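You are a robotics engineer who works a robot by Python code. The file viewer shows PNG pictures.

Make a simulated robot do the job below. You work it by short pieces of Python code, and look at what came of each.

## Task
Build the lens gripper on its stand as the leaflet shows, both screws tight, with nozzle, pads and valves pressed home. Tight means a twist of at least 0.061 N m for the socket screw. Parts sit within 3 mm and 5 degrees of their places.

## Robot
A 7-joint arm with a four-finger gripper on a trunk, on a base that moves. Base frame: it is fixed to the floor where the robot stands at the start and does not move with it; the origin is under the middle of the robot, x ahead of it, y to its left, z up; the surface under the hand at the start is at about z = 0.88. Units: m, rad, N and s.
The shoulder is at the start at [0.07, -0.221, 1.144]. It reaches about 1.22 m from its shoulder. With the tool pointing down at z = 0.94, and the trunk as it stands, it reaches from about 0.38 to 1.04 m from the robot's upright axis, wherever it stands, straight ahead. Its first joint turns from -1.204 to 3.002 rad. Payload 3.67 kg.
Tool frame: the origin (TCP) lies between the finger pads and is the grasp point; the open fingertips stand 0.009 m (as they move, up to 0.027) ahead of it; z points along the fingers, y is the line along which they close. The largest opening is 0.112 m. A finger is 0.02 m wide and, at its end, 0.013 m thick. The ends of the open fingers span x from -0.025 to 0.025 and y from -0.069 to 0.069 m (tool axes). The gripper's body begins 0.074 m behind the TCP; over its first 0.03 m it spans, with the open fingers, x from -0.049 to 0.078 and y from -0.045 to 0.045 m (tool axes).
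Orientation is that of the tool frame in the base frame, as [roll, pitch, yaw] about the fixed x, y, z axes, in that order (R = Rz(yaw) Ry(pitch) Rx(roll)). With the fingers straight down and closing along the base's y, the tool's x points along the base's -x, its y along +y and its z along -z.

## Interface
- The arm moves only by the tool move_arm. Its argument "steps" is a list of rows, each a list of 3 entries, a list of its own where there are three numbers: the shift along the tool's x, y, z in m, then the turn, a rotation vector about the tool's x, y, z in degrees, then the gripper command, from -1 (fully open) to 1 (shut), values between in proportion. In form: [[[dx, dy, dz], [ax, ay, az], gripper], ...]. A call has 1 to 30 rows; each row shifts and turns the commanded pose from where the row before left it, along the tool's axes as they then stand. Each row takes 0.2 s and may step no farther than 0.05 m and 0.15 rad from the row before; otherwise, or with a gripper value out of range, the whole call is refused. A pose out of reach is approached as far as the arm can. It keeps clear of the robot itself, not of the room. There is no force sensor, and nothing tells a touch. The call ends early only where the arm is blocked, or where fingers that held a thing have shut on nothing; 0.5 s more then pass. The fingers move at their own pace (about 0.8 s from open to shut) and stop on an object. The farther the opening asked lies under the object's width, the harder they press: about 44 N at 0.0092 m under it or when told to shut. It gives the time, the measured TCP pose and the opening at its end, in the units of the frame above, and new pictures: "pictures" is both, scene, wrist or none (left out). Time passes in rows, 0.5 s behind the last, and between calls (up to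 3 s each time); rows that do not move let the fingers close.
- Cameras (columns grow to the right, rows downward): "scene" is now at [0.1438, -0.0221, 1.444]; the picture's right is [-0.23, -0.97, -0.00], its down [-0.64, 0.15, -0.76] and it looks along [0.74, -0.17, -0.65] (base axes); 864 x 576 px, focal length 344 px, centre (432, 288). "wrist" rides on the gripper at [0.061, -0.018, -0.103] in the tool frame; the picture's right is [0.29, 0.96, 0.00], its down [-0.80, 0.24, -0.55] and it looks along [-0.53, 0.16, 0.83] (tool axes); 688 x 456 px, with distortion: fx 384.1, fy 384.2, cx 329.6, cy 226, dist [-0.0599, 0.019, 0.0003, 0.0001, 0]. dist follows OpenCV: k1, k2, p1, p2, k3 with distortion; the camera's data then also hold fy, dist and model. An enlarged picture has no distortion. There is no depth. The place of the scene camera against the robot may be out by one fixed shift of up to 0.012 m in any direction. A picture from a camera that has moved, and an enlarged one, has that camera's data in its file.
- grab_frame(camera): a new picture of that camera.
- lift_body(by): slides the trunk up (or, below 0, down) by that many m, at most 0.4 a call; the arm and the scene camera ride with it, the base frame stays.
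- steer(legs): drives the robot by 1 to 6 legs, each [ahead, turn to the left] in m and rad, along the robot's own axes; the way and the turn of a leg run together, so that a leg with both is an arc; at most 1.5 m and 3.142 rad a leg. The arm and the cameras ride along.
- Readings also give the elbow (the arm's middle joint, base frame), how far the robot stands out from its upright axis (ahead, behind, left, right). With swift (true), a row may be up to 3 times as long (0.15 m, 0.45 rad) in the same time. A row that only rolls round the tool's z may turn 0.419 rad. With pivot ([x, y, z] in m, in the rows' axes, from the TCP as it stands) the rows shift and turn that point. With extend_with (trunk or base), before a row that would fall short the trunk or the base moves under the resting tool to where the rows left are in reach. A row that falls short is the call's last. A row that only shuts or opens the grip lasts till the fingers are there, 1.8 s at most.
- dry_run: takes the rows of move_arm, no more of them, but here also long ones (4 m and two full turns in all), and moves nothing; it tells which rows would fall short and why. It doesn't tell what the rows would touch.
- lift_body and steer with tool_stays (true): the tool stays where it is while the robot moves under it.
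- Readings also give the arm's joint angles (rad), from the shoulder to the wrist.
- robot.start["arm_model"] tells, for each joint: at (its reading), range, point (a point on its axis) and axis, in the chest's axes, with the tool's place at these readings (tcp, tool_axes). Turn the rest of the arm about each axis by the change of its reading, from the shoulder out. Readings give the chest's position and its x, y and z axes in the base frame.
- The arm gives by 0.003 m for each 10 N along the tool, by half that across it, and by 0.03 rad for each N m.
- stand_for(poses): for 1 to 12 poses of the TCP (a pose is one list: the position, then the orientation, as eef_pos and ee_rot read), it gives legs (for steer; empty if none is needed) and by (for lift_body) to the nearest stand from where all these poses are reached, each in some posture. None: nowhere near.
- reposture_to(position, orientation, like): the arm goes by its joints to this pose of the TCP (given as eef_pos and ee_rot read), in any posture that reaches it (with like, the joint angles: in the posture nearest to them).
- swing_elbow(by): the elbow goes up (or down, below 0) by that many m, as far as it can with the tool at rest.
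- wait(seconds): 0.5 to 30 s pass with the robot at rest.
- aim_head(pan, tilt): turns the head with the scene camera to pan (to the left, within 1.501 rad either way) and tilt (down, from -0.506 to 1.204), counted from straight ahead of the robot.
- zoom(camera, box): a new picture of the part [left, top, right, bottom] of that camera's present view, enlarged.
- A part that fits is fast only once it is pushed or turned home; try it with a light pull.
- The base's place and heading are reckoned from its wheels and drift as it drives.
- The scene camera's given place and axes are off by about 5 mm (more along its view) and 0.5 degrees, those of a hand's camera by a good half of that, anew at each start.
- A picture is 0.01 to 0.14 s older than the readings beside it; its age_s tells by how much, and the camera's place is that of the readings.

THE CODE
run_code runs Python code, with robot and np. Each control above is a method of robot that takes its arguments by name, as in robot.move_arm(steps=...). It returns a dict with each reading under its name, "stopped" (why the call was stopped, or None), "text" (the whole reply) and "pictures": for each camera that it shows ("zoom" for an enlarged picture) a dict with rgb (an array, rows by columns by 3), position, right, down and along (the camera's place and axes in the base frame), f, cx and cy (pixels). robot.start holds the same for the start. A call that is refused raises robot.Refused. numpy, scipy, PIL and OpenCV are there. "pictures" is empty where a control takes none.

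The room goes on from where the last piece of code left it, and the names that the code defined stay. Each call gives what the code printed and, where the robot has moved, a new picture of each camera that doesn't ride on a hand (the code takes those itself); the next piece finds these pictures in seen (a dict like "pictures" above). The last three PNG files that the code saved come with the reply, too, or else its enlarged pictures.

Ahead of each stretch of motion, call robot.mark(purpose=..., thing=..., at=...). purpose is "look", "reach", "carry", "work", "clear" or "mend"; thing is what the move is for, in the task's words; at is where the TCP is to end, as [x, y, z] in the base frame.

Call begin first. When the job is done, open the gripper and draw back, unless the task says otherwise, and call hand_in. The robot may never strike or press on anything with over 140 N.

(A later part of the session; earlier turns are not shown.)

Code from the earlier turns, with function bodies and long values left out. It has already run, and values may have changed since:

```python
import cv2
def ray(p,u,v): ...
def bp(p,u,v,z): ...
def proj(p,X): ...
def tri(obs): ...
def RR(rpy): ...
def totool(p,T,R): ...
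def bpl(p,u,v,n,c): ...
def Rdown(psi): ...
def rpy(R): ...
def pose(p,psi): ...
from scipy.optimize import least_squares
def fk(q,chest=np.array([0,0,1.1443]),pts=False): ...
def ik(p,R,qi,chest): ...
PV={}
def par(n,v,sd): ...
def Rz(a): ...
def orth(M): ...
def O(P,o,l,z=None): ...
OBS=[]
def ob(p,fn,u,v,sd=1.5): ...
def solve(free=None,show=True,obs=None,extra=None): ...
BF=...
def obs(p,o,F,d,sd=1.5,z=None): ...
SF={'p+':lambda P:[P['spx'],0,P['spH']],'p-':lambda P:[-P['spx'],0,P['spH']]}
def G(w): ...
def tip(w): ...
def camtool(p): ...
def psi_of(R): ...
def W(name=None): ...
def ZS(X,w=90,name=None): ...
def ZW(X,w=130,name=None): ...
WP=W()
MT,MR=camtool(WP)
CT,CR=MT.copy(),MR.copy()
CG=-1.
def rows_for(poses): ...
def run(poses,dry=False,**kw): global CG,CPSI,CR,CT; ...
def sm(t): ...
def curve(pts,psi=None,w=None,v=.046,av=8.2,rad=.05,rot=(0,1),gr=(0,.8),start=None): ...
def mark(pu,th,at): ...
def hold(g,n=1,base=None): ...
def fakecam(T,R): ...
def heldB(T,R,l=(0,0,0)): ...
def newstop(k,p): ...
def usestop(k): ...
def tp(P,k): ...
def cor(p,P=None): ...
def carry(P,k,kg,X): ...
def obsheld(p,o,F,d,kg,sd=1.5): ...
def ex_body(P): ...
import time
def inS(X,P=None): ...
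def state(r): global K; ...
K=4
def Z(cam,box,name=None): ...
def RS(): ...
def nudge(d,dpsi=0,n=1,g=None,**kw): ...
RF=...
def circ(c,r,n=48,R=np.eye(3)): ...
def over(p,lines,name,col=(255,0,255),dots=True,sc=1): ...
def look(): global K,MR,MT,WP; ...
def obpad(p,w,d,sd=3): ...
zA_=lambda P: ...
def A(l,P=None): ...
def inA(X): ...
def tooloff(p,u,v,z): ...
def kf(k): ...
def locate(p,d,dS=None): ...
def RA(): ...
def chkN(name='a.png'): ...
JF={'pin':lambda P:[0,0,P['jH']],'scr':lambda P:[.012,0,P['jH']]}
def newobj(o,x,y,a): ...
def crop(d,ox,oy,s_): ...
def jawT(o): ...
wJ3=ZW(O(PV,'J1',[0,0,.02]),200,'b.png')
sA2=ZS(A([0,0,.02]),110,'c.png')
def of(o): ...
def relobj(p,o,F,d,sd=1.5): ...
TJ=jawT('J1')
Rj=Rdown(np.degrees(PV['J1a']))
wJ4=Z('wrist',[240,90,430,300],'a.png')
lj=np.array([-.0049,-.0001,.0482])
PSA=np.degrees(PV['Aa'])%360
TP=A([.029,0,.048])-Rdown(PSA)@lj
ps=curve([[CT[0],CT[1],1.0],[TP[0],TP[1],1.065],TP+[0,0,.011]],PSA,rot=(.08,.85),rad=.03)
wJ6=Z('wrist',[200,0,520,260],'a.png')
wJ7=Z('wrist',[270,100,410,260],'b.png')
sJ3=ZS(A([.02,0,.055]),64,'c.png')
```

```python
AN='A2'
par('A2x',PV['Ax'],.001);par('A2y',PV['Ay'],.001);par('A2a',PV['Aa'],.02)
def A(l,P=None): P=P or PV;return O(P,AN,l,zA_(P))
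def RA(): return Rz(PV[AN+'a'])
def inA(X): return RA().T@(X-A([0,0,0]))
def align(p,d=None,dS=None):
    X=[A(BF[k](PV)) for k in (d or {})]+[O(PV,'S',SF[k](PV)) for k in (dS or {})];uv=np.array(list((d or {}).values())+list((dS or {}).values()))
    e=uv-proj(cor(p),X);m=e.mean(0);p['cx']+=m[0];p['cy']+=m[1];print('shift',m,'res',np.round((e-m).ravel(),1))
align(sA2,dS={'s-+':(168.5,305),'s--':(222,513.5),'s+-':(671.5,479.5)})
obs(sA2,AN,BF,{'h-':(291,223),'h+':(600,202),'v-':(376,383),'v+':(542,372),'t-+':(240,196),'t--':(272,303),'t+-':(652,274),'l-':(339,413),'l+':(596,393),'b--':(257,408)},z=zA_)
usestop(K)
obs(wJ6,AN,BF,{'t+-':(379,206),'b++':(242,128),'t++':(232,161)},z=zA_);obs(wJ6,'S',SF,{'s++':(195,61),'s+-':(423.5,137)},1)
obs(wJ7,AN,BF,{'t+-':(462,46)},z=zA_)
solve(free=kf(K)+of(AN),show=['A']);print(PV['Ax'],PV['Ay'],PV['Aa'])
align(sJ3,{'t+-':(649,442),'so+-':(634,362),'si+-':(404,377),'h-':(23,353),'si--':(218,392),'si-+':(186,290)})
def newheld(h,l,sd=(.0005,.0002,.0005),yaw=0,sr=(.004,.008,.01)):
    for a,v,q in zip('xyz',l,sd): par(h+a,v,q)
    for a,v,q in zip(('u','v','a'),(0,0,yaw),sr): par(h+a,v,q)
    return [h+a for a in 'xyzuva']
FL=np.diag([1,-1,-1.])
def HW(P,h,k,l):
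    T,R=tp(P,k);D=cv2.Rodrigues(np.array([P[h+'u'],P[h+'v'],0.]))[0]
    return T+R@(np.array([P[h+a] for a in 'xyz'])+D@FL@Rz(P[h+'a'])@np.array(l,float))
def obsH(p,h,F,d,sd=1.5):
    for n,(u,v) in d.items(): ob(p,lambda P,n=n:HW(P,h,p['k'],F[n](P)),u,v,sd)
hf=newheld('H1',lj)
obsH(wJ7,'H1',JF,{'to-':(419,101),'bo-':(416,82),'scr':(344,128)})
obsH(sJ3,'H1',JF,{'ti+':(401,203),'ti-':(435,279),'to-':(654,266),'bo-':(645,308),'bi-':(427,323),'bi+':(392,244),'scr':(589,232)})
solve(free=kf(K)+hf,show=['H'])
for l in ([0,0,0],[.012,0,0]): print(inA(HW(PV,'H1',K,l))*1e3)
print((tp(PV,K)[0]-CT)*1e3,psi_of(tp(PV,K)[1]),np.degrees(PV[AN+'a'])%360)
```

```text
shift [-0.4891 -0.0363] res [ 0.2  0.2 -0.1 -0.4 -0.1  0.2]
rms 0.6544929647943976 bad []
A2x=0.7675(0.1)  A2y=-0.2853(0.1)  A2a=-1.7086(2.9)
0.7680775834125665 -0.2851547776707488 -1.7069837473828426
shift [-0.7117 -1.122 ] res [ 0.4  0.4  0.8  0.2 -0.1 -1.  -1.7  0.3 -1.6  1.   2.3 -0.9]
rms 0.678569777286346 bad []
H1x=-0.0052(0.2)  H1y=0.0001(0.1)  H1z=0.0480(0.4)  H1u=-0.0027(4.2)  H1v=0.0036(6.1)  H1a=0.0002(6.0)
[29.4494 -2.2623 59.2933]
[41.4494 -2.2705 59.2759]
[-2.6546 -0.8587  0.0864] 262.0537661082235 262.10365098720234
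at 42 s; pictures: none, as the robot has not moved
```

```python
from scipy import ndimage as ndi
def fitcirc(p,X,r,sign=0,srch=12,it=3,ret=False):
    """fit the picture of a level circle (centre X, radius r) by its edge; gives the centre's pixel"""
    q=cor(p);g=ndi.gaussian_filter(p['rgb'].astype(float).mean(2),1.0);c0=proj(q,X)[0];E=proj(q,circ(X,r,90)[:-1])-c0
    t=np.roll(E,-1,0)-np.roll(E,1,0);N=np.stack([t[:,1],-t[:,0]],1);N/=np.linalg.norm(N,axis=1)[:,None];N*=np.sign((N*E).sum(1))[:,None]
    def grad(P_): 
        f=lambda Q:ndi.map_coordinates(g,[Q[...,1],Q[...,0]],order=1,mode='nearest');d=f(P_+N)-f(P_-N)
        return np.abs(d) if sign==0 else np.maximum(d*sign,0)
    sh=np.stack(np.meshgrid(*[np.arange(-srch,srch+.1,1.5)]*2),-1).reshape(-1,2)
    best=max(((np.sqrt(grad(c0+sh[:,None]+E*k)).sum(1),k) for k in(.94,.97,1,1.03,1.06)),key=lambda a:a[0].max())
    c=c0+sh[best[0].argmax()];k=best[1]
    for _ in range(it):
        o=np.arange(-4,4.01,.25);Gd=grad(c+E*k+o[:,None,None]*N);d=o[Gd.argmax(0)];w=np.sqrt(np.minimum(Gd.max(0)/np.percentile(Gd.max(0),60),1))
        f=least_squares(lambda x:(N@x[:2]+x[2]*(N*E).sum(1)-d)*w,[0,0,0],loss='cauchy',f_scale=.7);c=c+f.x[:2];k+=f.x[2]
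    inl=float(((np.abs(f.fun)<1.2)&(Gd.max(0)>4)).mean())
    return c,k,inl
def autoloc(extra=(),verbose=True):
    usestop(K);n=len(OBS)
    L=[('S',k,.005,-1) for k in('s++','s+-','s-+','s--')]+[('A',k,.004,0) for k in extra]
    for o,k,r,sg in L:
        X=O(PV,'S',SF[k](PV)) if o=='S' else A(BF[k](PV));u,v=proj(cor(WP),X)[0]
        if not(12<u<676 and 8<v<300): continue
        p=ZW(X,170);c,kk,inl=fitcirc(p,X,r,sg,srch=21)
        if verbose: print(k,np.round(c-proj(cor(p),X)[0],1),round(kk,3),round(inl,2))
        if inl>.7:
            if o=='S': obs(p,'S',SF,{k:tuple(c)},1.2)
            else: obs(p,AN,BF,{k:tuple(c)},1.2,z=zA_)
    if len(OBS)>n: solve(free=kf(K),obs=OBS[n:],extra=[],show=False)
    T,R=tp(PV,K);print('tool in A',inA(T)*1e3,'psi %.2f'%psi_of(R),'true-cmd',(T-CT)*1e3);return T,R
autoloc()
c=CT+RA()@[-.0004,.0008,-.0035]
run([(c,CR,CG)]*2)
autoloc()
for l in ([0,0,0],[.012,0,0]): print(inA(HW(PV,'H1',K,l))*1e3)
def jawlines(f): return [[f(JF[k](PV)) for k in ks] for ks in(('ti+','ti-','to-','to+'),('bi+','bi-','bo-'))]
sJ4=ZS(A([.02,0,.055]),64);over(sJ4,jawlines(lambda l:HW(PV,'H1',K,l))+[[A(BF[k](PV)) for k in('si++','si+-','so+-')]],'a.png',col=(0,255,0))
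```

```text
s++ [-0.1  0.3] 0.9 1.0
s+- [18.9  2.6] 0.972 0.22
s-+ [  6.9 -19.9] 0.941 0.13
s-- [19.6 -6.4] 0.978 0.33
rms 0.13923280271217037 bad []
tool in A [ 34.9998  -2.2622 107.5887] psi 262.05 true-cmd [-2.958  -0.9577  0.3887]
t 42.2 stop None | T [ 0.7602 -0.321   1.0155] psi 262.20 | err mm [-3.98 -2.54  0.2 ] mrad [2.9 3.9 0.1] | open 0.0141 | q [2.69, 0.766, 0.326, 2.133, -1.03, -1.018, -0.709] chest z 1.1456
s++ [ 14.1 -10.9] 0.904 1.0
s+- [ 13.2 -15.8] 0.757 0.78
s-+ [-10.2  -1.6] 0.918 0.13
s-- [-22.4  23.6] 0.89 0.19
rms 1.4445020026026691 bad []
tool in A [ 34.7887  -1.1322 104.9646] psi 261.93 true-cmd [-2.6571 -1.1901  1.2646]
[29.3084 -1.2738 56.9787]
[41.3083 -1.3087 56.944 ]
at 42 s; pictures: scene, a.png
```

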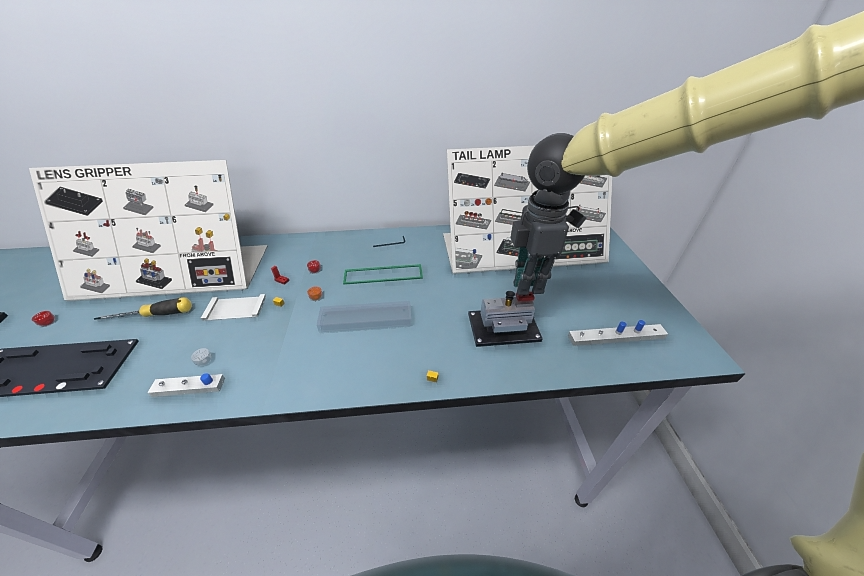

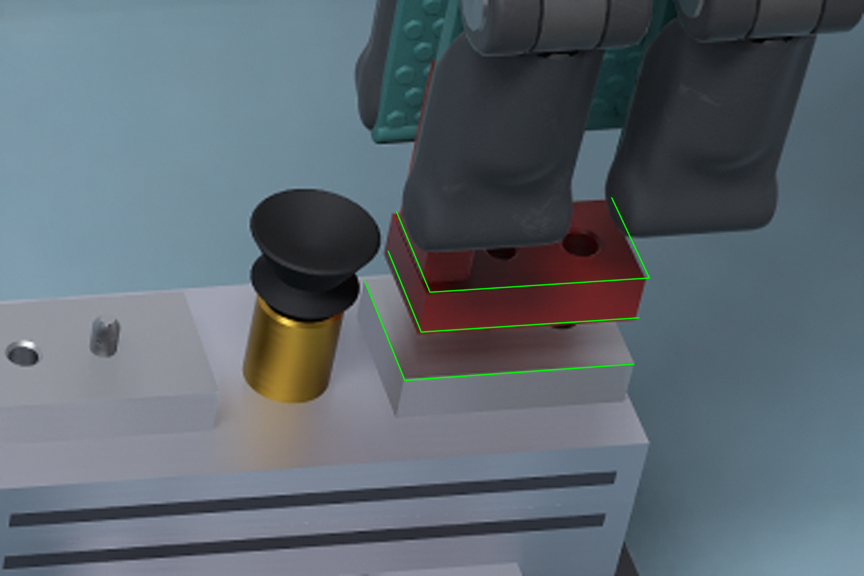

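```python
del OBS[-2:]
def autoloc(extra=(),verbose=True):
    usestop(K);n=len(OBS)
    L=[('S',k,.0045,-1) for k in('s++','s+-','s-+','s--')]+[('A',k,.004,0) for k in extra]
    for o,k,r,sg in L:
        X=O(PV,'S',SF[k](PV)) if o=='S' else A(BF[k](PV));u,v=proj(cor(WP),X)[0]
        if not(12<u<676 and 8<v<300): continue
        p=ZW(X,170);c,kk,inl=fitcirc(p,X,r,sg,srch=24)
        ok=inl>.7 and abs(kk-1)<(.04 if o=='S' else .08)
        if verbose and inl>.45: print(k,np.round(c-proj(cor(p),X)[0],1),round(kk,3),round(inl,2),ok)
        if ok:
            p={a:b for a,b in p.items() if a!='rgb'}
            if o=='S': obs(p,'S',SF,{k:tuple(c)},1.2)
            else: obs(p,AN,BF,{k:tuple(c)},1.2,z=zA_)
    if len(OBS)>n: solve(free=kf(K),obs=OBS[n:],extra=[],show=False)
    T,R=tp(PV,K);print('tool in A',inA(T)*1e3,'psi %.2f'%psi_of(R),'true-cmd',(T-CT)*1e3);return T,R
autoloc()
e=inA(HW(PV,'H1',K,[0,0,0]));print(e*1e3)
c=CT+RA()@[.029-e[0],-e[1],-.002]
run([(c,CR,CG)]*2)
autoloc()
for l in ([0,0,0],[.012,0,0]): print(inA(HW(PV,'H1',K,l))*1e3)
sJ4=ZS(A([.02,0,.055]),64);over(sJ4,jawlines(lambda l:HW(PV,'H1',K,l))+[[A(BF[k](PV)) for k in('si++','si+-','so+-')]],'a.png',col=(0,255,0))
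```

```text
s++ [0.7 1.1] 1.003 1.0 True
s+- [-0.4 -2. ] 0.839 0.51 False
rms 0.29025015043366015 bad []
tool in A [ 34.9832  -1.1872 104.0563] psi 262.24 true-cmd [-2.7382 -1.3752  0.3563]
[29.5193 -1.3287 56.0685]
t 42.8 stop None | T [ 0.7617 -0.3199  1.0136] psi 262.10 | err mm [-3.92 -1.83  0.32] mrad [ 3.1  4.5 -1.8] | open 0.0141 | q [2.683, 0.763, 0.326, 2.131, -1.031, -1.014, -0.709] chest z 1.1456
s++ [15.5 -6. ] 1.005 1.0 True
s+- [ 14.7 -10.1] 0.842 0.52 False
rms 0.2693323509885303 bad []
tool in A [ 34.1522   0.339  102.1509] psi 262.13 true-cmd [-2.4998 -1.0935  0.4509]
[28.7392  0.2089 54.1573]
[40.7392  0.2172 54.1393]
at 43 s; pictures: scene, a.png
```

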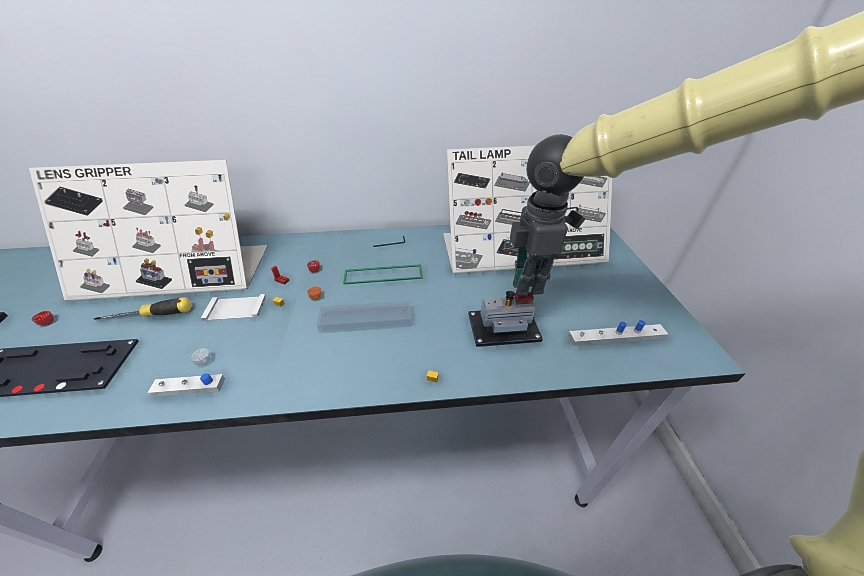

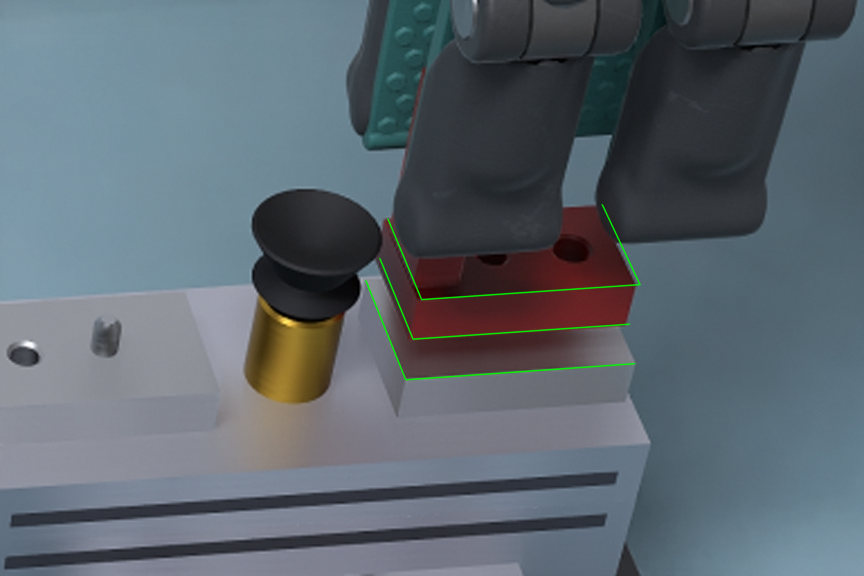

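```python
c=CT+RA()@[.0005,-.0001,0]
run([(c+[0,0,-d],CR,CG) for d in (.001,.004,.0072)])
autoloc()
for l in ([0,0,0],[.012,0,0]): print(inA(HW(PV,'H1',K,l))*1e3)
sJ4=ZS(A([.02,0,.055]),64);over(sJ4,jawlines(lambda l:A(np.array(l)+[.029,0,.048]))+[[A(BF[k](PV)) for k in('si++','si+-','so+-')]],'a.png',col=(0,255,0))
Z('wrist',[270,100,410,260],'b.png');
```

```text
t 43.6 stop None | T [ 0.7619 -0.3204  1.0079] psi 262.10 | err mm [-3.52 -1.77  1.77] mrad [ 5.9 10.9 -1.7] | open 0.0141 | q [2.674, 0.764, 0.323, 2.129, -1.033, -1.005, -0.71] chest z 1.1457
s++ [17.2 -3.8] 1.001 1.0 True
s+- [14.1 -7.7] 0.841 0.56 False
rms 0.26956915949973015 bad []
tool in A [34.6856  0.8201 96.3895] psi 262.13 true-cmd [-1.9288 -1.2065  1.8895]
[29.2065  0.3908 48.4052]
[41.2064  0.3994 48.3706]
at 44 s; pictures: scene, a.png, b.png
```

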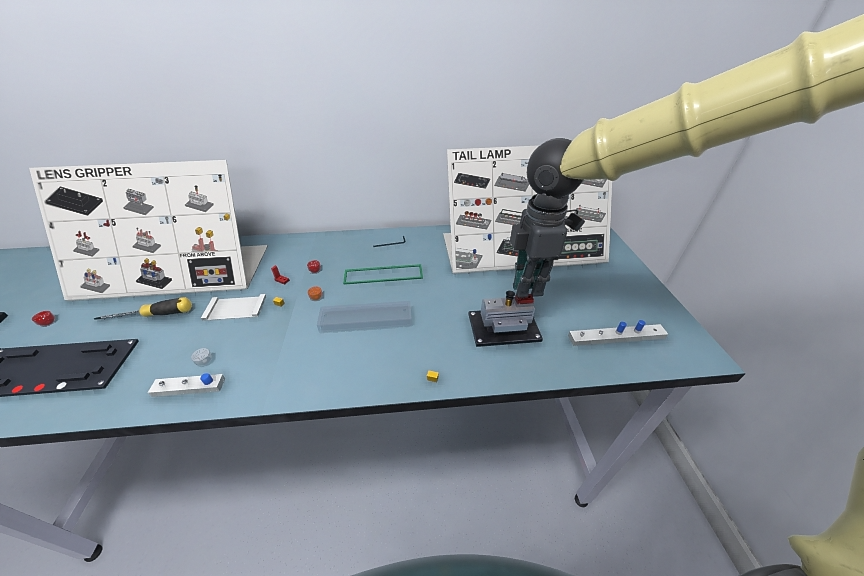

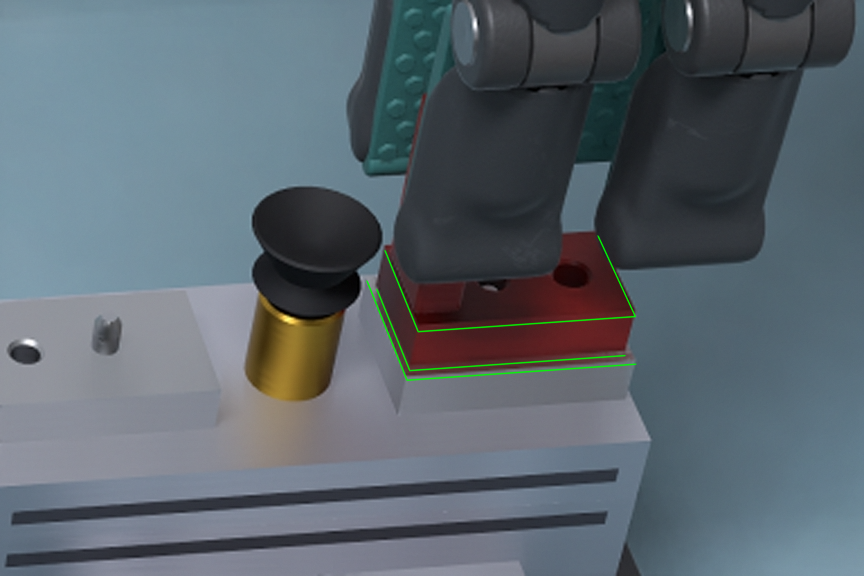

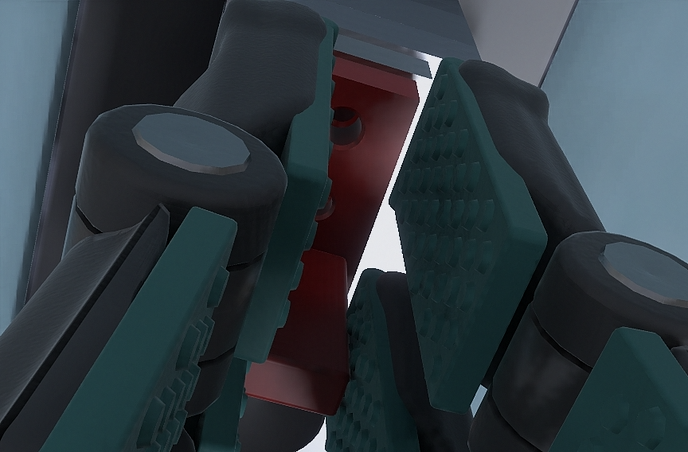

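```python
c=CT.copy();g=G(.03)
mark('clear','first red finger',c+[0,0,.035])
run([(c,CR,g),(c+[0,0,.012],CR,g),(c+[0,0,.035],CR,g)])
wJ8=ZW(A([.03,0,.056]),200,'c.png')
TJ=jawT('J2');mark('reach','second red finger',TJ)
ps=curve([CT+[0.015,.03,.012],[TJ[0],TJ[1],1.01],TJ+[0,0,.033]],np.degrees(PV['J2a'])%360,rot=(0.1,.9))
run(ps+hold(CG,1,ps))
W('a.png');wJ3=ZW(O(PV,'J2',[0,0,.02]),200,'b.png')
```

```text
t 44.9 stop None | T [ 0.762  -0.3204  1.043 ] psi 262.21 | err mm [-3.4  -1.81  1.87] mrad [6.7 6.6 0.3] | open 0.0295 | q [2.726, 0.768, 0.339, 2.117, -0.99, -1.063, -0.735] chest z 1.1441
t 48.5 stop None | T [1.0473 0.1966 0.9621] psi 229.81 | err mm [ 0.17 -2.72 -0.79] mrad [ 0.8  2.3 -3.8] | open 0.0301 | q [2.021, -0.204, 0.675, 0.972, -0.564, -1.176, -0.136] chest z 1.146
at 48 s; pictures: scene, c.png, a.png, b.png
```

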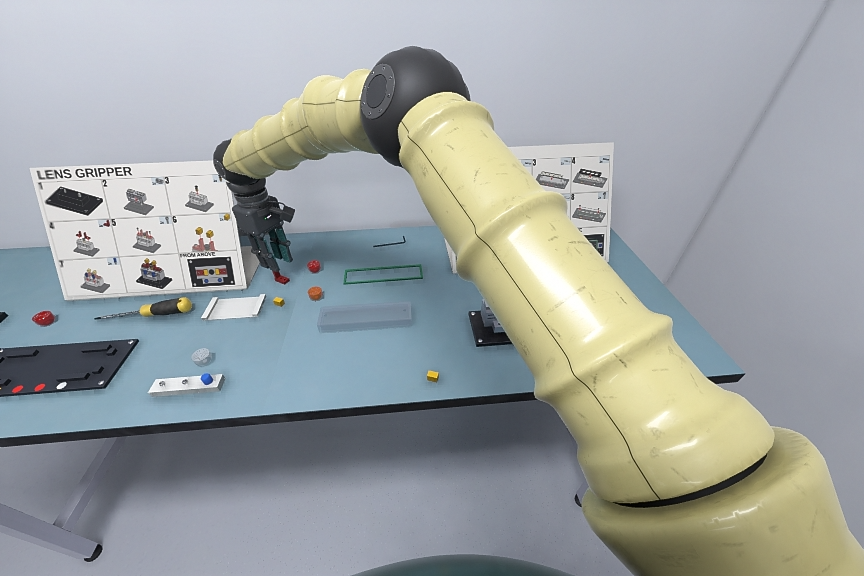

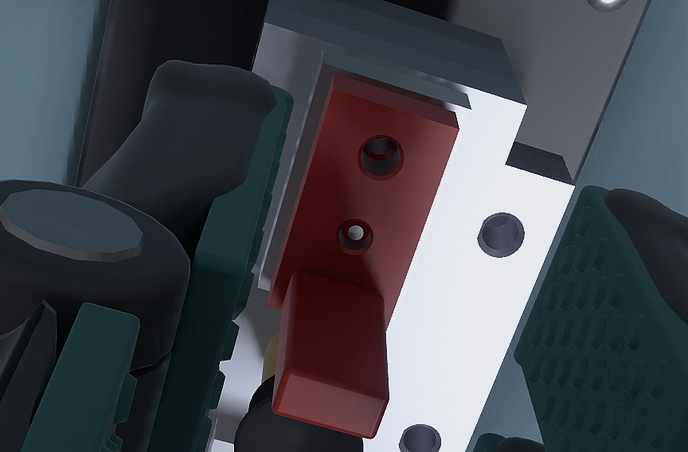

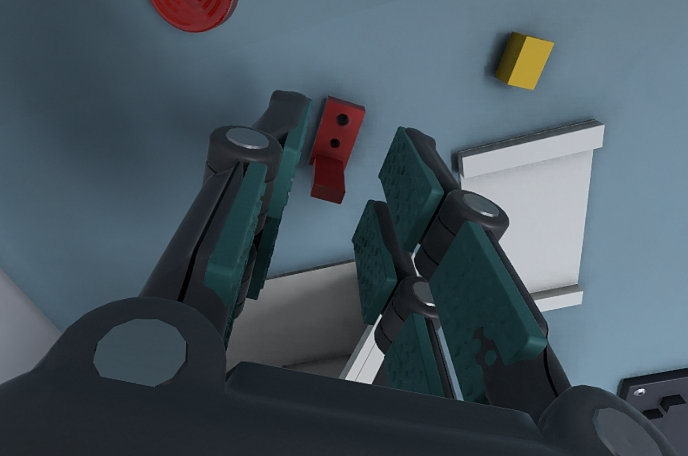

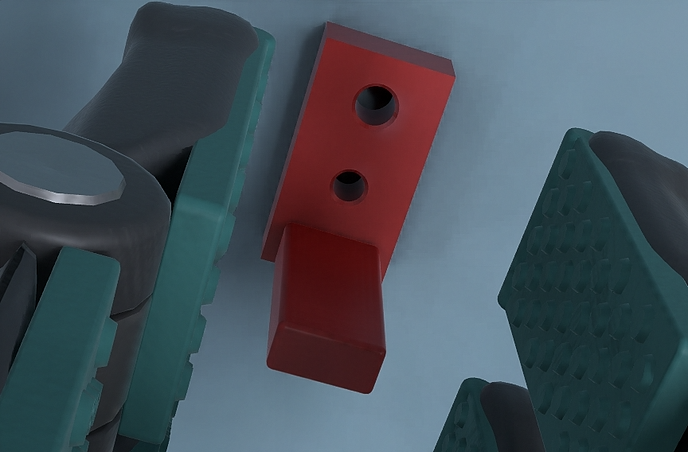

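```python
wQ1=ZW(O(PV,'Q1',[0,0,.01]),130)
T,R=relobj(wJ3,'J2',JF,{'to+':(328,36),'to-':(456,77),'ti+':(261,258),'bo+':(327,21),'bo-':(452,60),'scr':(376,105),'pin':(349,187)})
TJ=jawT('J2')-(T-CT)*.8;print(TJ,CT)
Rj=Rdown(np.degrees(PV['J2a'])+.15)
run([(TJ+[0,0,h],Rj,G(w)) for h,w in((.02,.03),(.008,.028),(.002,.024),(0,.024),(0,.024),(0,0))])
wJ5=Z('wrist',[270,100,410,260],'a.png')
```

```text
rms 0.699241214831503 bad []
J2 in tool mm [-5.098  2.097 80.247] yaw 229.87920588936126 psi 229.83999513922987 true-cmd [ 1.055  -2.0163 -0.9043]
[1.0462 0.2009 0.9306] [1.0472 0.1993 0.9629]
t 50.0 stop None | T [1.046  0.1988 0.9305] psi 229.82 | err mm [-0.14 -2.07 -0.12] mrad [ 1.1  3.5 -3.7] | open 0.0139 | q [1.99, -0.215, 0.656, 0.974, -0.567, -1.141, -0.131] chest z 1.146
at 50 s; pictures: scene, a.png
```

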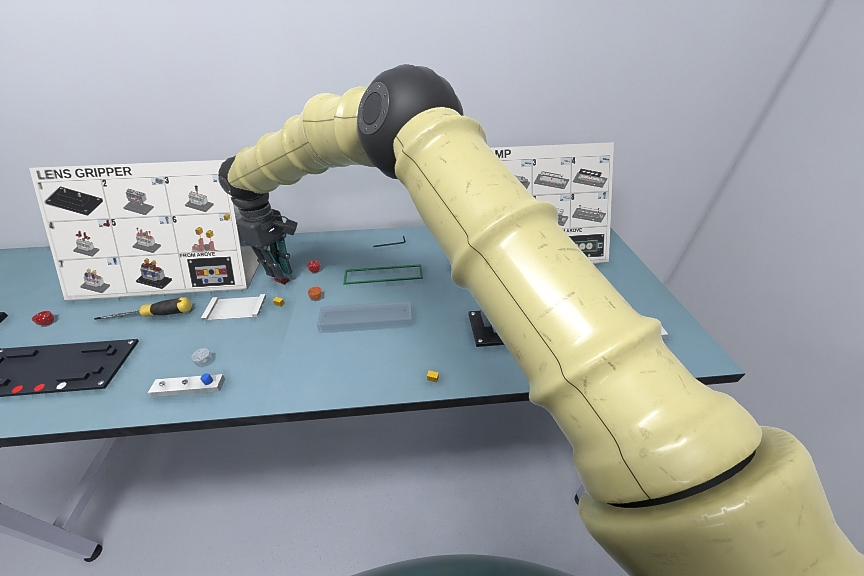

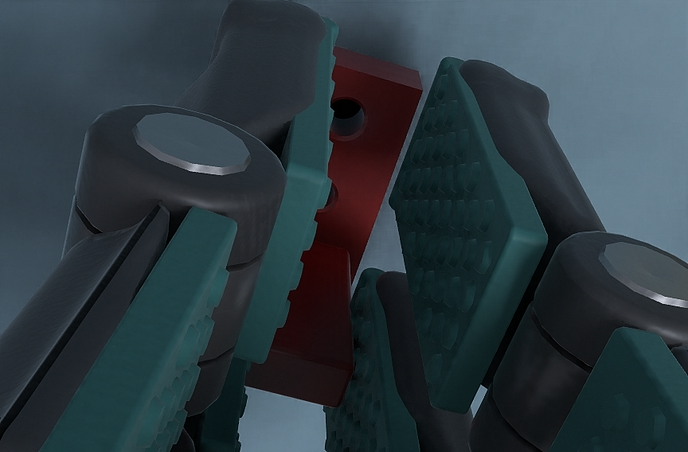

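```python
lj=np.array([-.004,0,.0486]);PSA=np.degrees(PV[AN+'a'])%360
TP=A([-.029,0,.048])-Rdown(PSA-180)@lj
mark('carry','second red finger',TP)
ps=curve([[CT[0],CT[1],1.0],[TP[0],TP[1],1.06],TP+[0,0,.010]],PSA-180,rot=(.1,.92),rad=.03)
run(ps+hold(1,2,ps))
autoloc(extra=('v-',))
wJ6=Z('wrist',[200,0,520,260],'a.png');wJ7=Z('wrist',[270,100,410,260],'b.png');sJ3=ZS(A([-.02,0,.055]),64,'c.png')
```

```text
t 55.0 stop None | T [ 0.7715 -0.2526  1.0184] psi 81.91 | err mm [-0.49  0.04  0.15] mrad [-1.3  1.3 -3.4] | open 0.0139 | q [2.745, -0.021, -0.082, 2.131, 0.086, -0.621, 1.574] chest z 1.1436
s-+ [ 6.8 -5.6] 1.0 1.0 True
s-- [ 8.1 -6.5] 1.0 1.0 True
v- [ 7.9 -8.2] 1.045 1.0 True
rms 0.4398715561254087 bad []
tool in A [-32.1813  -1.0463 107.4754] psi 81.97 true-cmd [-1.1489 -0.6672  0.8754]
at 55 s; pictures: scene, a.png, b.png, c.png
```

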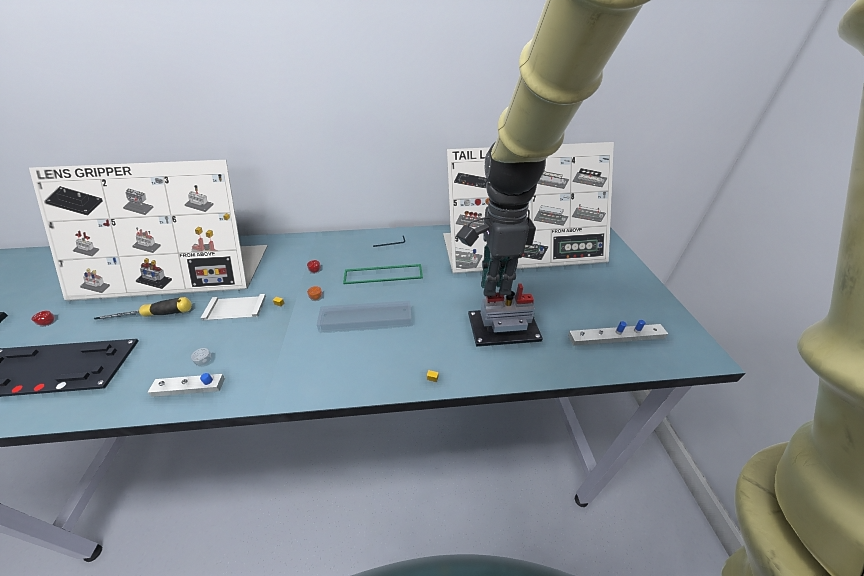

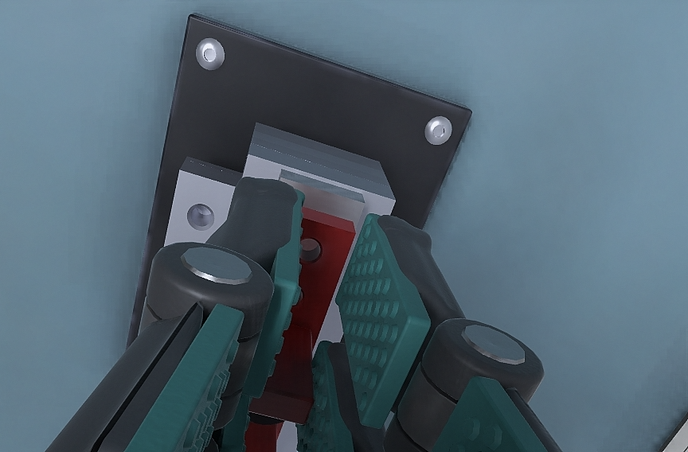

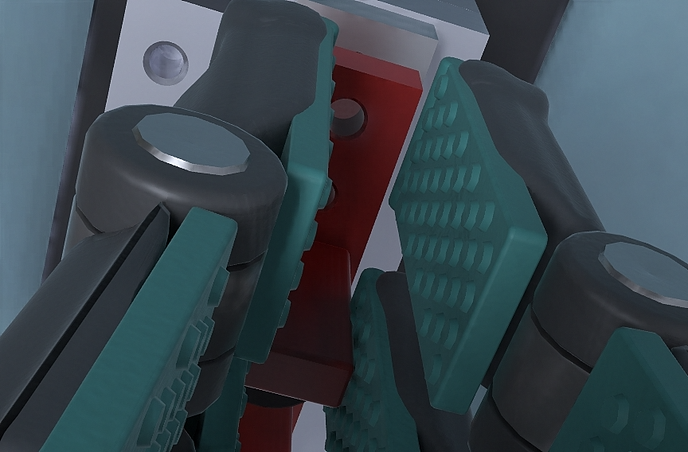

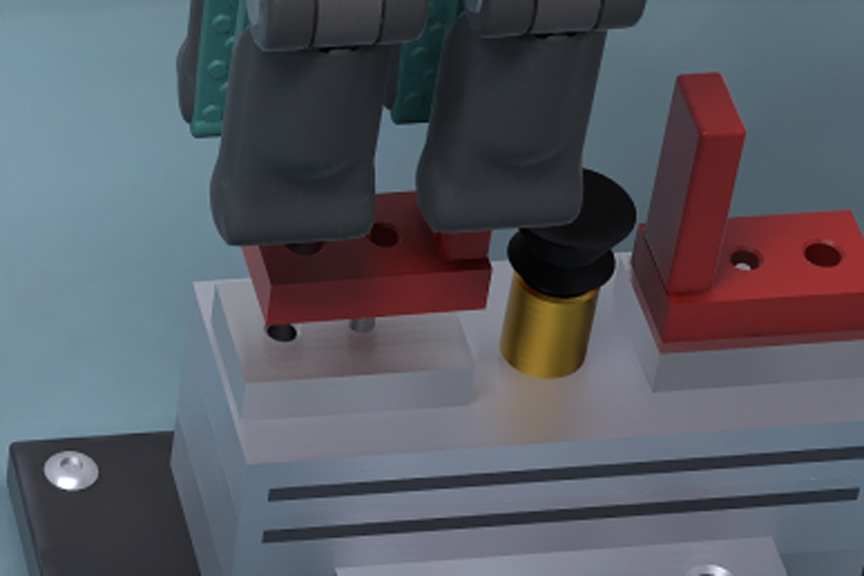

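```python
def newA(name):
    global AN
    par(name+'x',PV[AN+'x'],.0004);par(name+'y',PV[AN+'y'],.0004);par(name+'a',PV[AN+'a'],.006);AN=name
def obsA(p,d,sd=1.5): obs(p,AN,BF,d,sd,z=zA_)
del OBS[-1]
newA('A3')
obsA(wJ7,{'t-+':(489,34),'so-+':(438,39),'v-':(166,63)});obsA(wJ6,{'t--':(248,155),'b--':(256,122),'v-':(201,217.5)})
align(sJ3,dS={'s-+':(71,470)})
obsA(sJ3,{'t-+':(194,282),'t--':(246,462),'so--':(245,381),'si--':(476,364),'h-':(282,331)})
hf=newheld('H2',lj)
obsH(wJ7,'H2',JF,{'to-':(423,91),'bo-':(420,72),'scr':(347,118)})
obsH(sJ3,'H2',JF,{'to+':(271,283),'ti+':(493,266),'bo+':(269,324),'bi+':(486,308),'pin':(384,234)})
solve(free=kf(K)+hf+of(AN),show=['H','A'])
for l in ([0,0,0],[.012,0,0]): print(inA(HW(PV,'H2',K,l))*1e3)
e=inA(HW(PV,'H2',K,[0,0,0]))
c=CT+RA()@[-.029-e[0],-e[1],.055-e[2]]
run([(c,Rz(.002)@CR,CG)]*2)
autoloc(extra=('v-',))
for l in ([0,0,0],[.012,0,0]): print(inA(HW(PV,'H2',K,l))*1e3)
```

```text
shift [-0.0074 -0.3099] res [0. 0.]
rms 0.7165991541259534 bad []
H2x=-0.0039(0.1)  H2y=0.0002(0.2)  H2z=0.0483(0.4)  H2u=0.0011(4.0)  H2v=-0.0044(6.6)  H2a=0.0019(6.4)  A3x=0.7678(0.2)  A3y=-0.2852(0.1)  A3a=-1.7083(3.4)
[-27.7984  -1.1556  59.2755]
[-39.7981  -1.1428  59.2004]
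t 55.7 stop None | T [ 0.773  -0.2539  1.0146] psi 81.94 | err mm [-0.28 -2.26  0.65] mrad [-2.   3.4 -4.8] | open 0.0139 | q [2.737, -0.021, -0.08, 2.129, 0.087, -0.614, 1.574] chest z 1.1436
s-+ [1.2 9.6] 0.994 1.0 True
s-- [ 3.6 10.4] 0.995 1.0 True
v- [1.  9.3] 1.039 1.0 True
rms 0.7500710691765757 bad []
tool in A [-32.5541   0.5272 102.7264] psi 81.99 true-cmd [-0.5234 -1.3727  0.4019]
[-28.6026   0.4826  54.3899]
[-40.6024   0.4856  54.3335]
at 56 s; pictures: scene, 217_zoom.png, 218_zoom.png, 219_zoom.png
```

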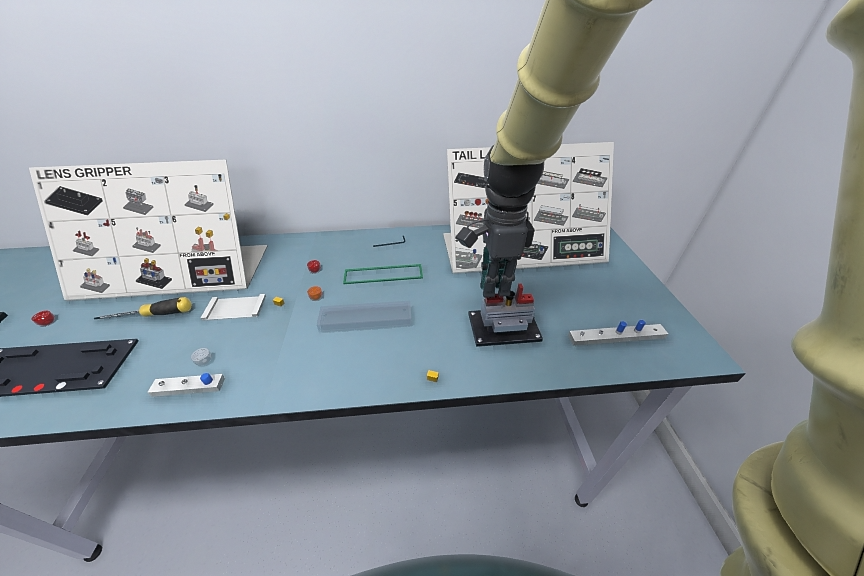

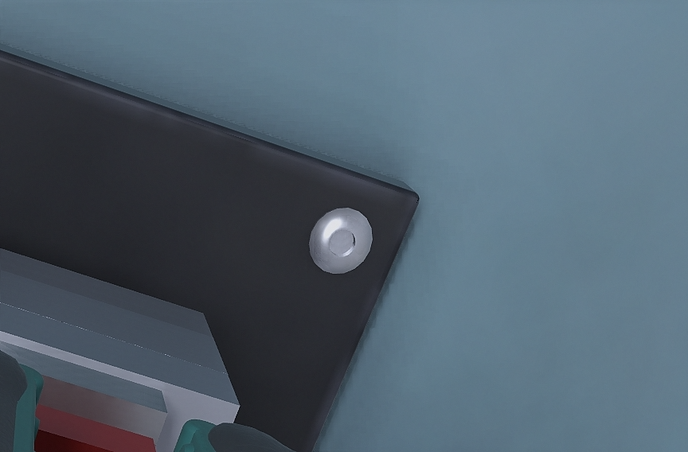

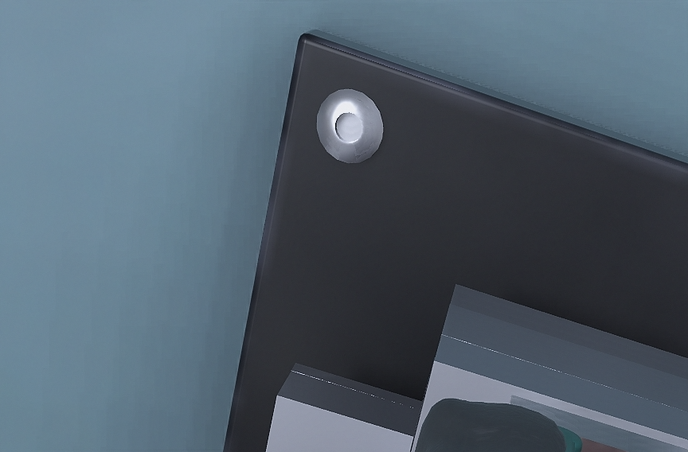

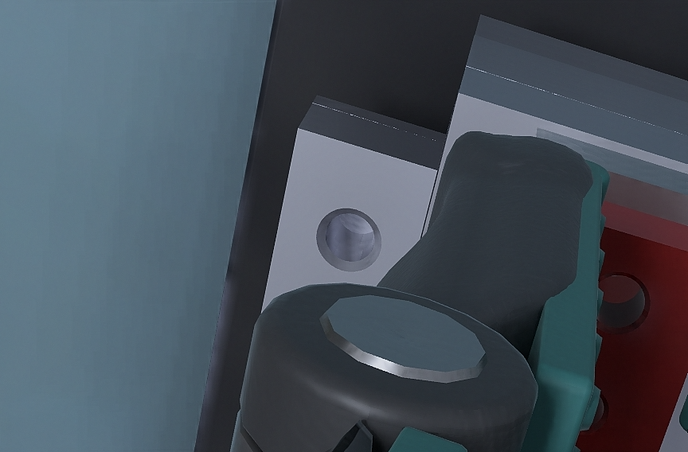

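```python
c=CT+RA()@[-.0004,-.0005,0]
run([(c+[0,0,-d],CR,CG) for d in (.0005,.0035,.0072)])
autoloc(extra=('v-',))
for l in ([0,0,0],[.012,0,0]): print(inA(HW(PV,'H2',K,l))*1e3)
sJ4=ZS(A([-.02,0,.055]),64);over(sJ4,[[A(Rz(np.pi)@np.array(JF[k](PV))+[-.029,0,.048]) for k in ks] for ks in(('to-','to+','ti+'),('bo-','bo+','bi+'))]+[[A(BF[k](PV)) for k in('so-+','so--','si--')]],'a.png',col=(0,255,0))
Z('wrist',[270,100,410,260],'b.png')
Z('scene',[125,208,180,252],'c.png');
```

```text
t 56.5 stop None | T [ 0.7721 -0.2521  1.0077] psi 82.07 | err mm [-0.8  -0.98  0.95] mrad [-1.8  1.3 -2.6] | open 0.0139 | q [2.726, -0.021, -0.08, 2.133, 0.089, -0.6, 1.573] chest z 1.1437
s-+ [ 4.1 -2.6] 1.0 1.0 True
s-- [ 3.7 -2.5] 1.0 1.0 True
v- [-0.8 -2.5] 1.05 0.71 True
rms 1.4644442470331487 bad []
tool in A [-32.9622  -0.3065  95.7489] psi 82.11 true-cmd [-0.8528 -1.319   0.6243]
[-28.876   -0.2396  47.4236]
[-40.8757  -0.2602  47.3338]
at 57 s; pictures: scene, a.png, b.png, c.png
```

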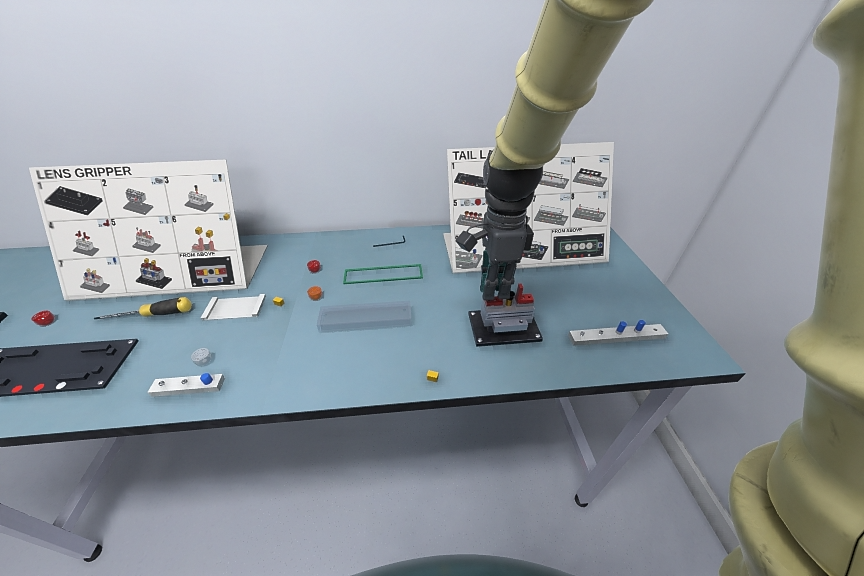

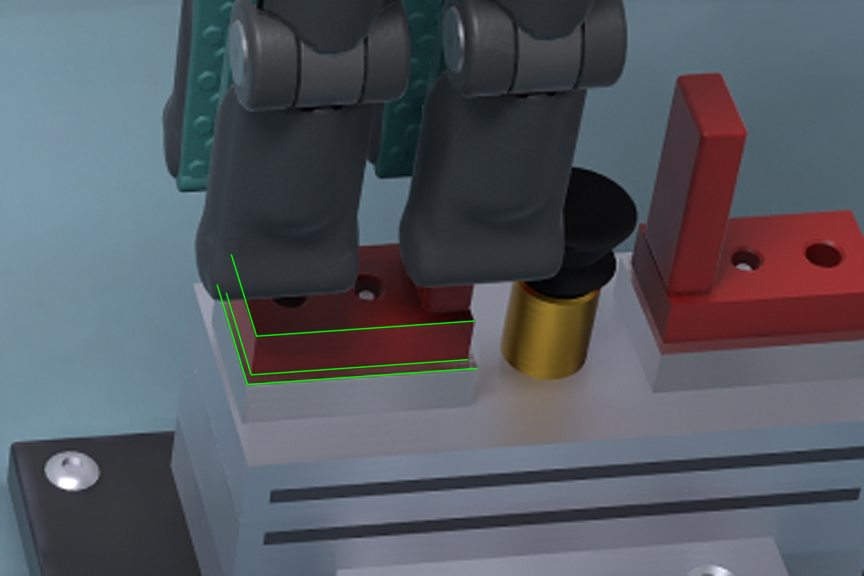

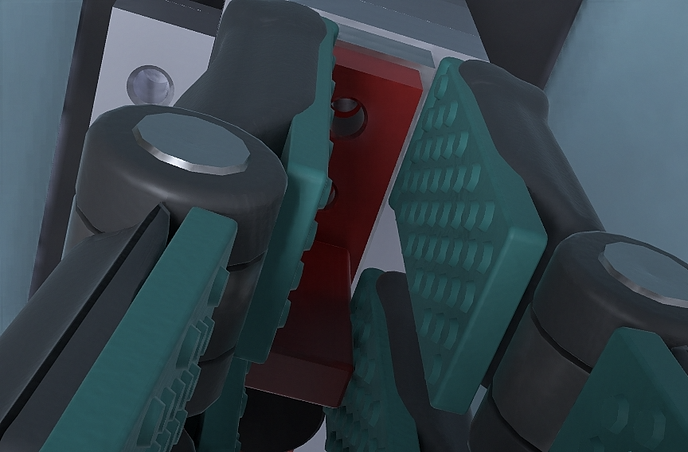

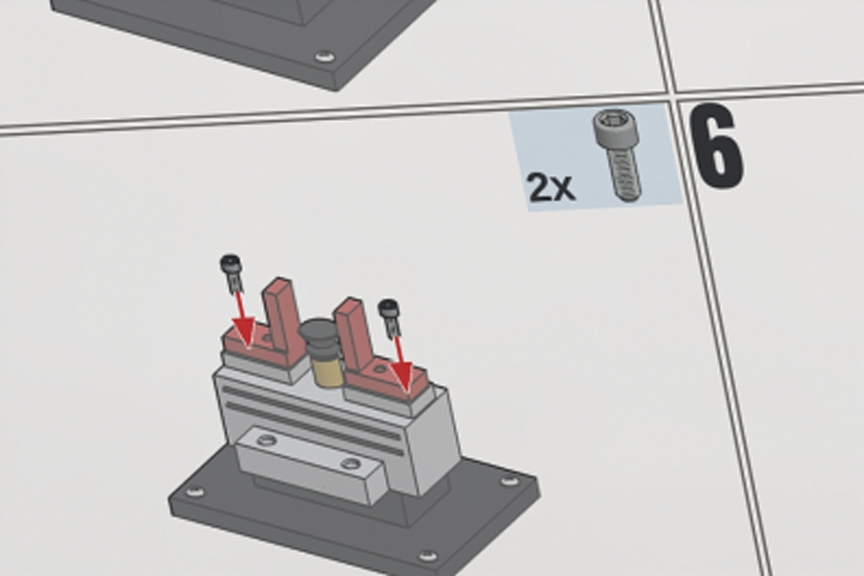

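```python
c=CT.copy();g=G(.026)
mark('clear','second red finger',c+[0,0,.035])
run([(c,CR,g),(c+[0,0,.012],CR,g),(c+[0,0,.035],CR,g)])
wJ9=ZW(A([-.03,0,.056]),200,'c.png')
SX=.020;ZP=tip(.0085)+PV['pz']
def scrT(i,psi): return O(PV,'R',[PV[f'i{i}'],0,PV['iH0']-.005])-Rdown(psi)@[SX,0,ZP]
TS=scrT(1,146);mark('reach','first screw',TS)
ps=curve([CT+[-.004,-.015,.008],[.73,-.39,1.045],TS+[0,0,.06],TS+[0,0,.022]],146,w=.02,rot=(0.1,.8),rad=.03)
run(ps+hold(G(.02),2,ps))
X=O(PV,'R',RF['i1'](PV))
W('a.png');wR1=ZW(X,150,'b.png');sR1=ZS(X+[0,0,.01],70)
print(proj(cor(wR1),X))
```

```text
t 57.8 stop None | T [ 0.7711 -0.2503  1.0406] psi 81.96 | err mm [-1.76  0.87 -1.16] mrad [-3.   0.8 -4.6] | open 0.0257 | q [2.779, -0.024, -0.075, 2.121, 0.077, -0.663, 1.587] chest z 1.1439
t 60.6 stop None | T [ 0.7066 -0.4803  0.9425] psi 146.19 | err mm [-1.88 -2.13 -0.97] mrad [-1.7  4.7  3.3] | open 0.0196 | q [2.773, 0.489, -0.304, 2.15, -0.628, -0.564, 0.661] chest z 1.1438
[[343.8041 229.151 ]]
at 61 s; pictures: scene, c.png, a.png, b.png
```

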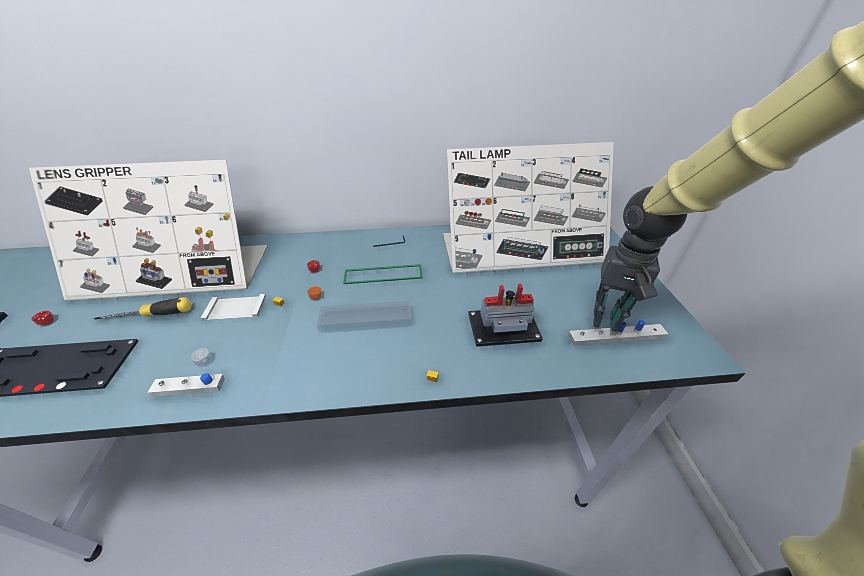

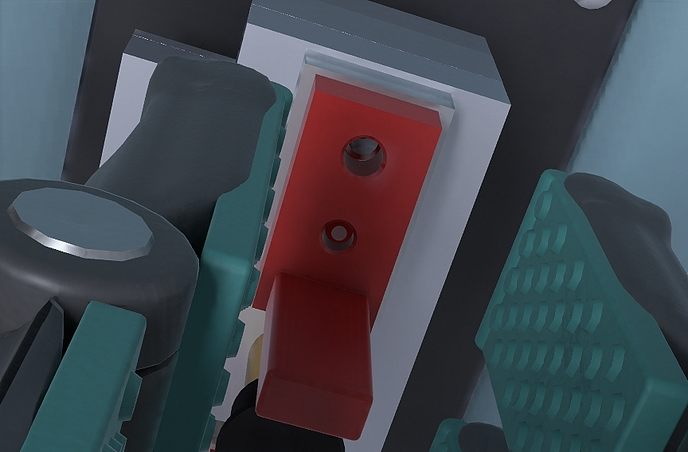

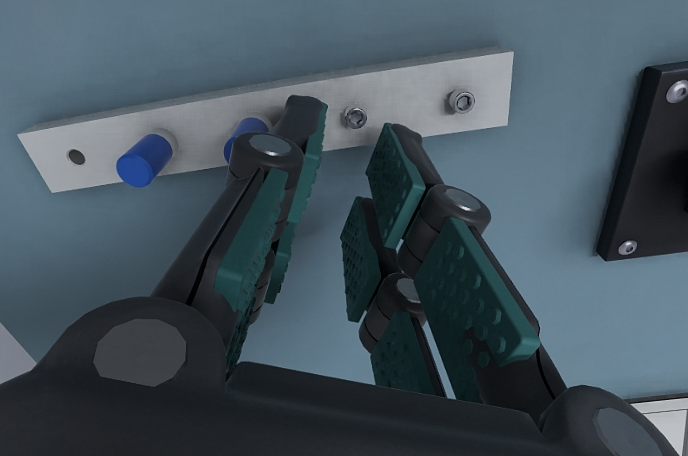

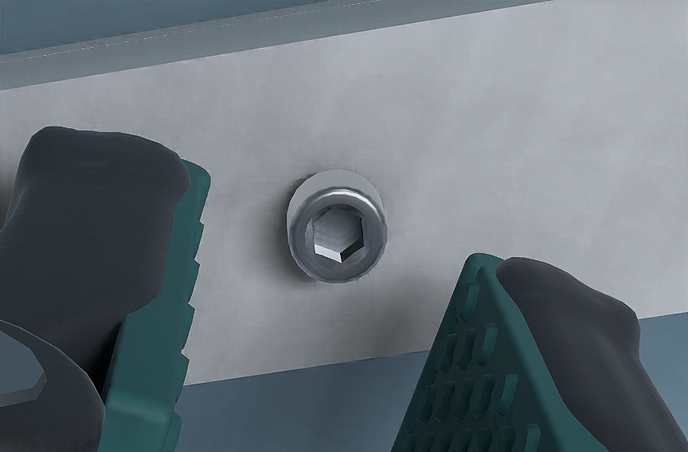

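```python
usestop(K)
obs(wR1,'R',RF,{'i1':(338,233)},2.5)
obs(WP,'R',RF,{'t--':(514,52),'t-+':(508,125),'t+-':(17,134),'t++':(51,193),'i0':(463,102),'i3':(133,170)},1)
obs(WP,'S',SF,{'s+-':(678,92),'s++':(628,248)},1)
t=time.time();solve(show=['st','sr','w','tz','S','R','r','i','pz','py','A3']);print(time.time()-t)
T,R=tp(PV,K);X=bp(cor(wR1),338,233,PV['tz']+PV['iH0']);print(R.T@(X-T)*1e3,(T-CT)*1e3)
ZP=tip(.0085)+PV['pz']
TS=X-[0,0,.005]-R@[SX,0,ZP]-(T-CT)
run([(TS+[0,0,h],CR,G(w)) for h,w in((.01,.02),(.003,.016),(.0005,.016),(.0005,.016))])
wR2=Z('wrist',[300,90,420,170]);sR2=ZS(X+[0,0,.005],55,'b.png')
over(wR2,[circ(MT+MR@[SX,0,ZP-.005],.00425)],'a.png')
```

```text
rms 0.6806755474173907 bad []
stx=-0.0032(0.7)  srx=-0.0038(0.8)  sty=0.0018(0.7)  sry=-0.0036(0.9)  stz=0.0037(0.5)  srz=0.0044(0.6)  wtx=-0.0011(0.2)  wrx=0.0035(1.4)  wty=0.0006(0.3)  wry=-0.0004(1.3)  wtz=0.0012(0.5)  wrz=-0.0065(1.2)  tz=0.8815(0.5)  Sx=0.7672(0.3)  Sy=-0.2853(0.2)  Sa=-1.7092(1.3)  Rx=0.6857(0.4)  Ry=-0.5069(0.4)  Ra=-1.7088(1.7)  rL=0.1003(0.2)  rW=0.0140(0.1)  rH=0.0140(0.3)  i0=-0.0802(0.2)  i1=-0.0401(0.2)  i2=-0.0001(0.2)  i3=0.0400(0.2)  i4=0.0802(0.2)  iH0=0.0213(0.4)  iH2=0.0416(0.4)  iH4=0.0424(0.5)  pz=-0.0022(0.7)  py=0.0002(0.3)  A3x=0.7674(0.2)  A3y=-0.2854(0.2)  A3a=-1.7084(3.2)
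21.26355814933777
[18.9687  2.3468 39.5599] [-2.5035 -1.4718 -1.1752]
t 61.7 stop None | T [ 0.7102 -0.4767  0.9215] psi 146.10 | err mm [-0.37  0.09 -1.36] mrad [-0.8  3.8  1.8] | open 0.0157 | q [2.724, 0.489, -0.297, 2.143, -0.632, -0.524, 0.668] chest z 1.1438
at 62 s; pictures: scene, b.png, a.png
```

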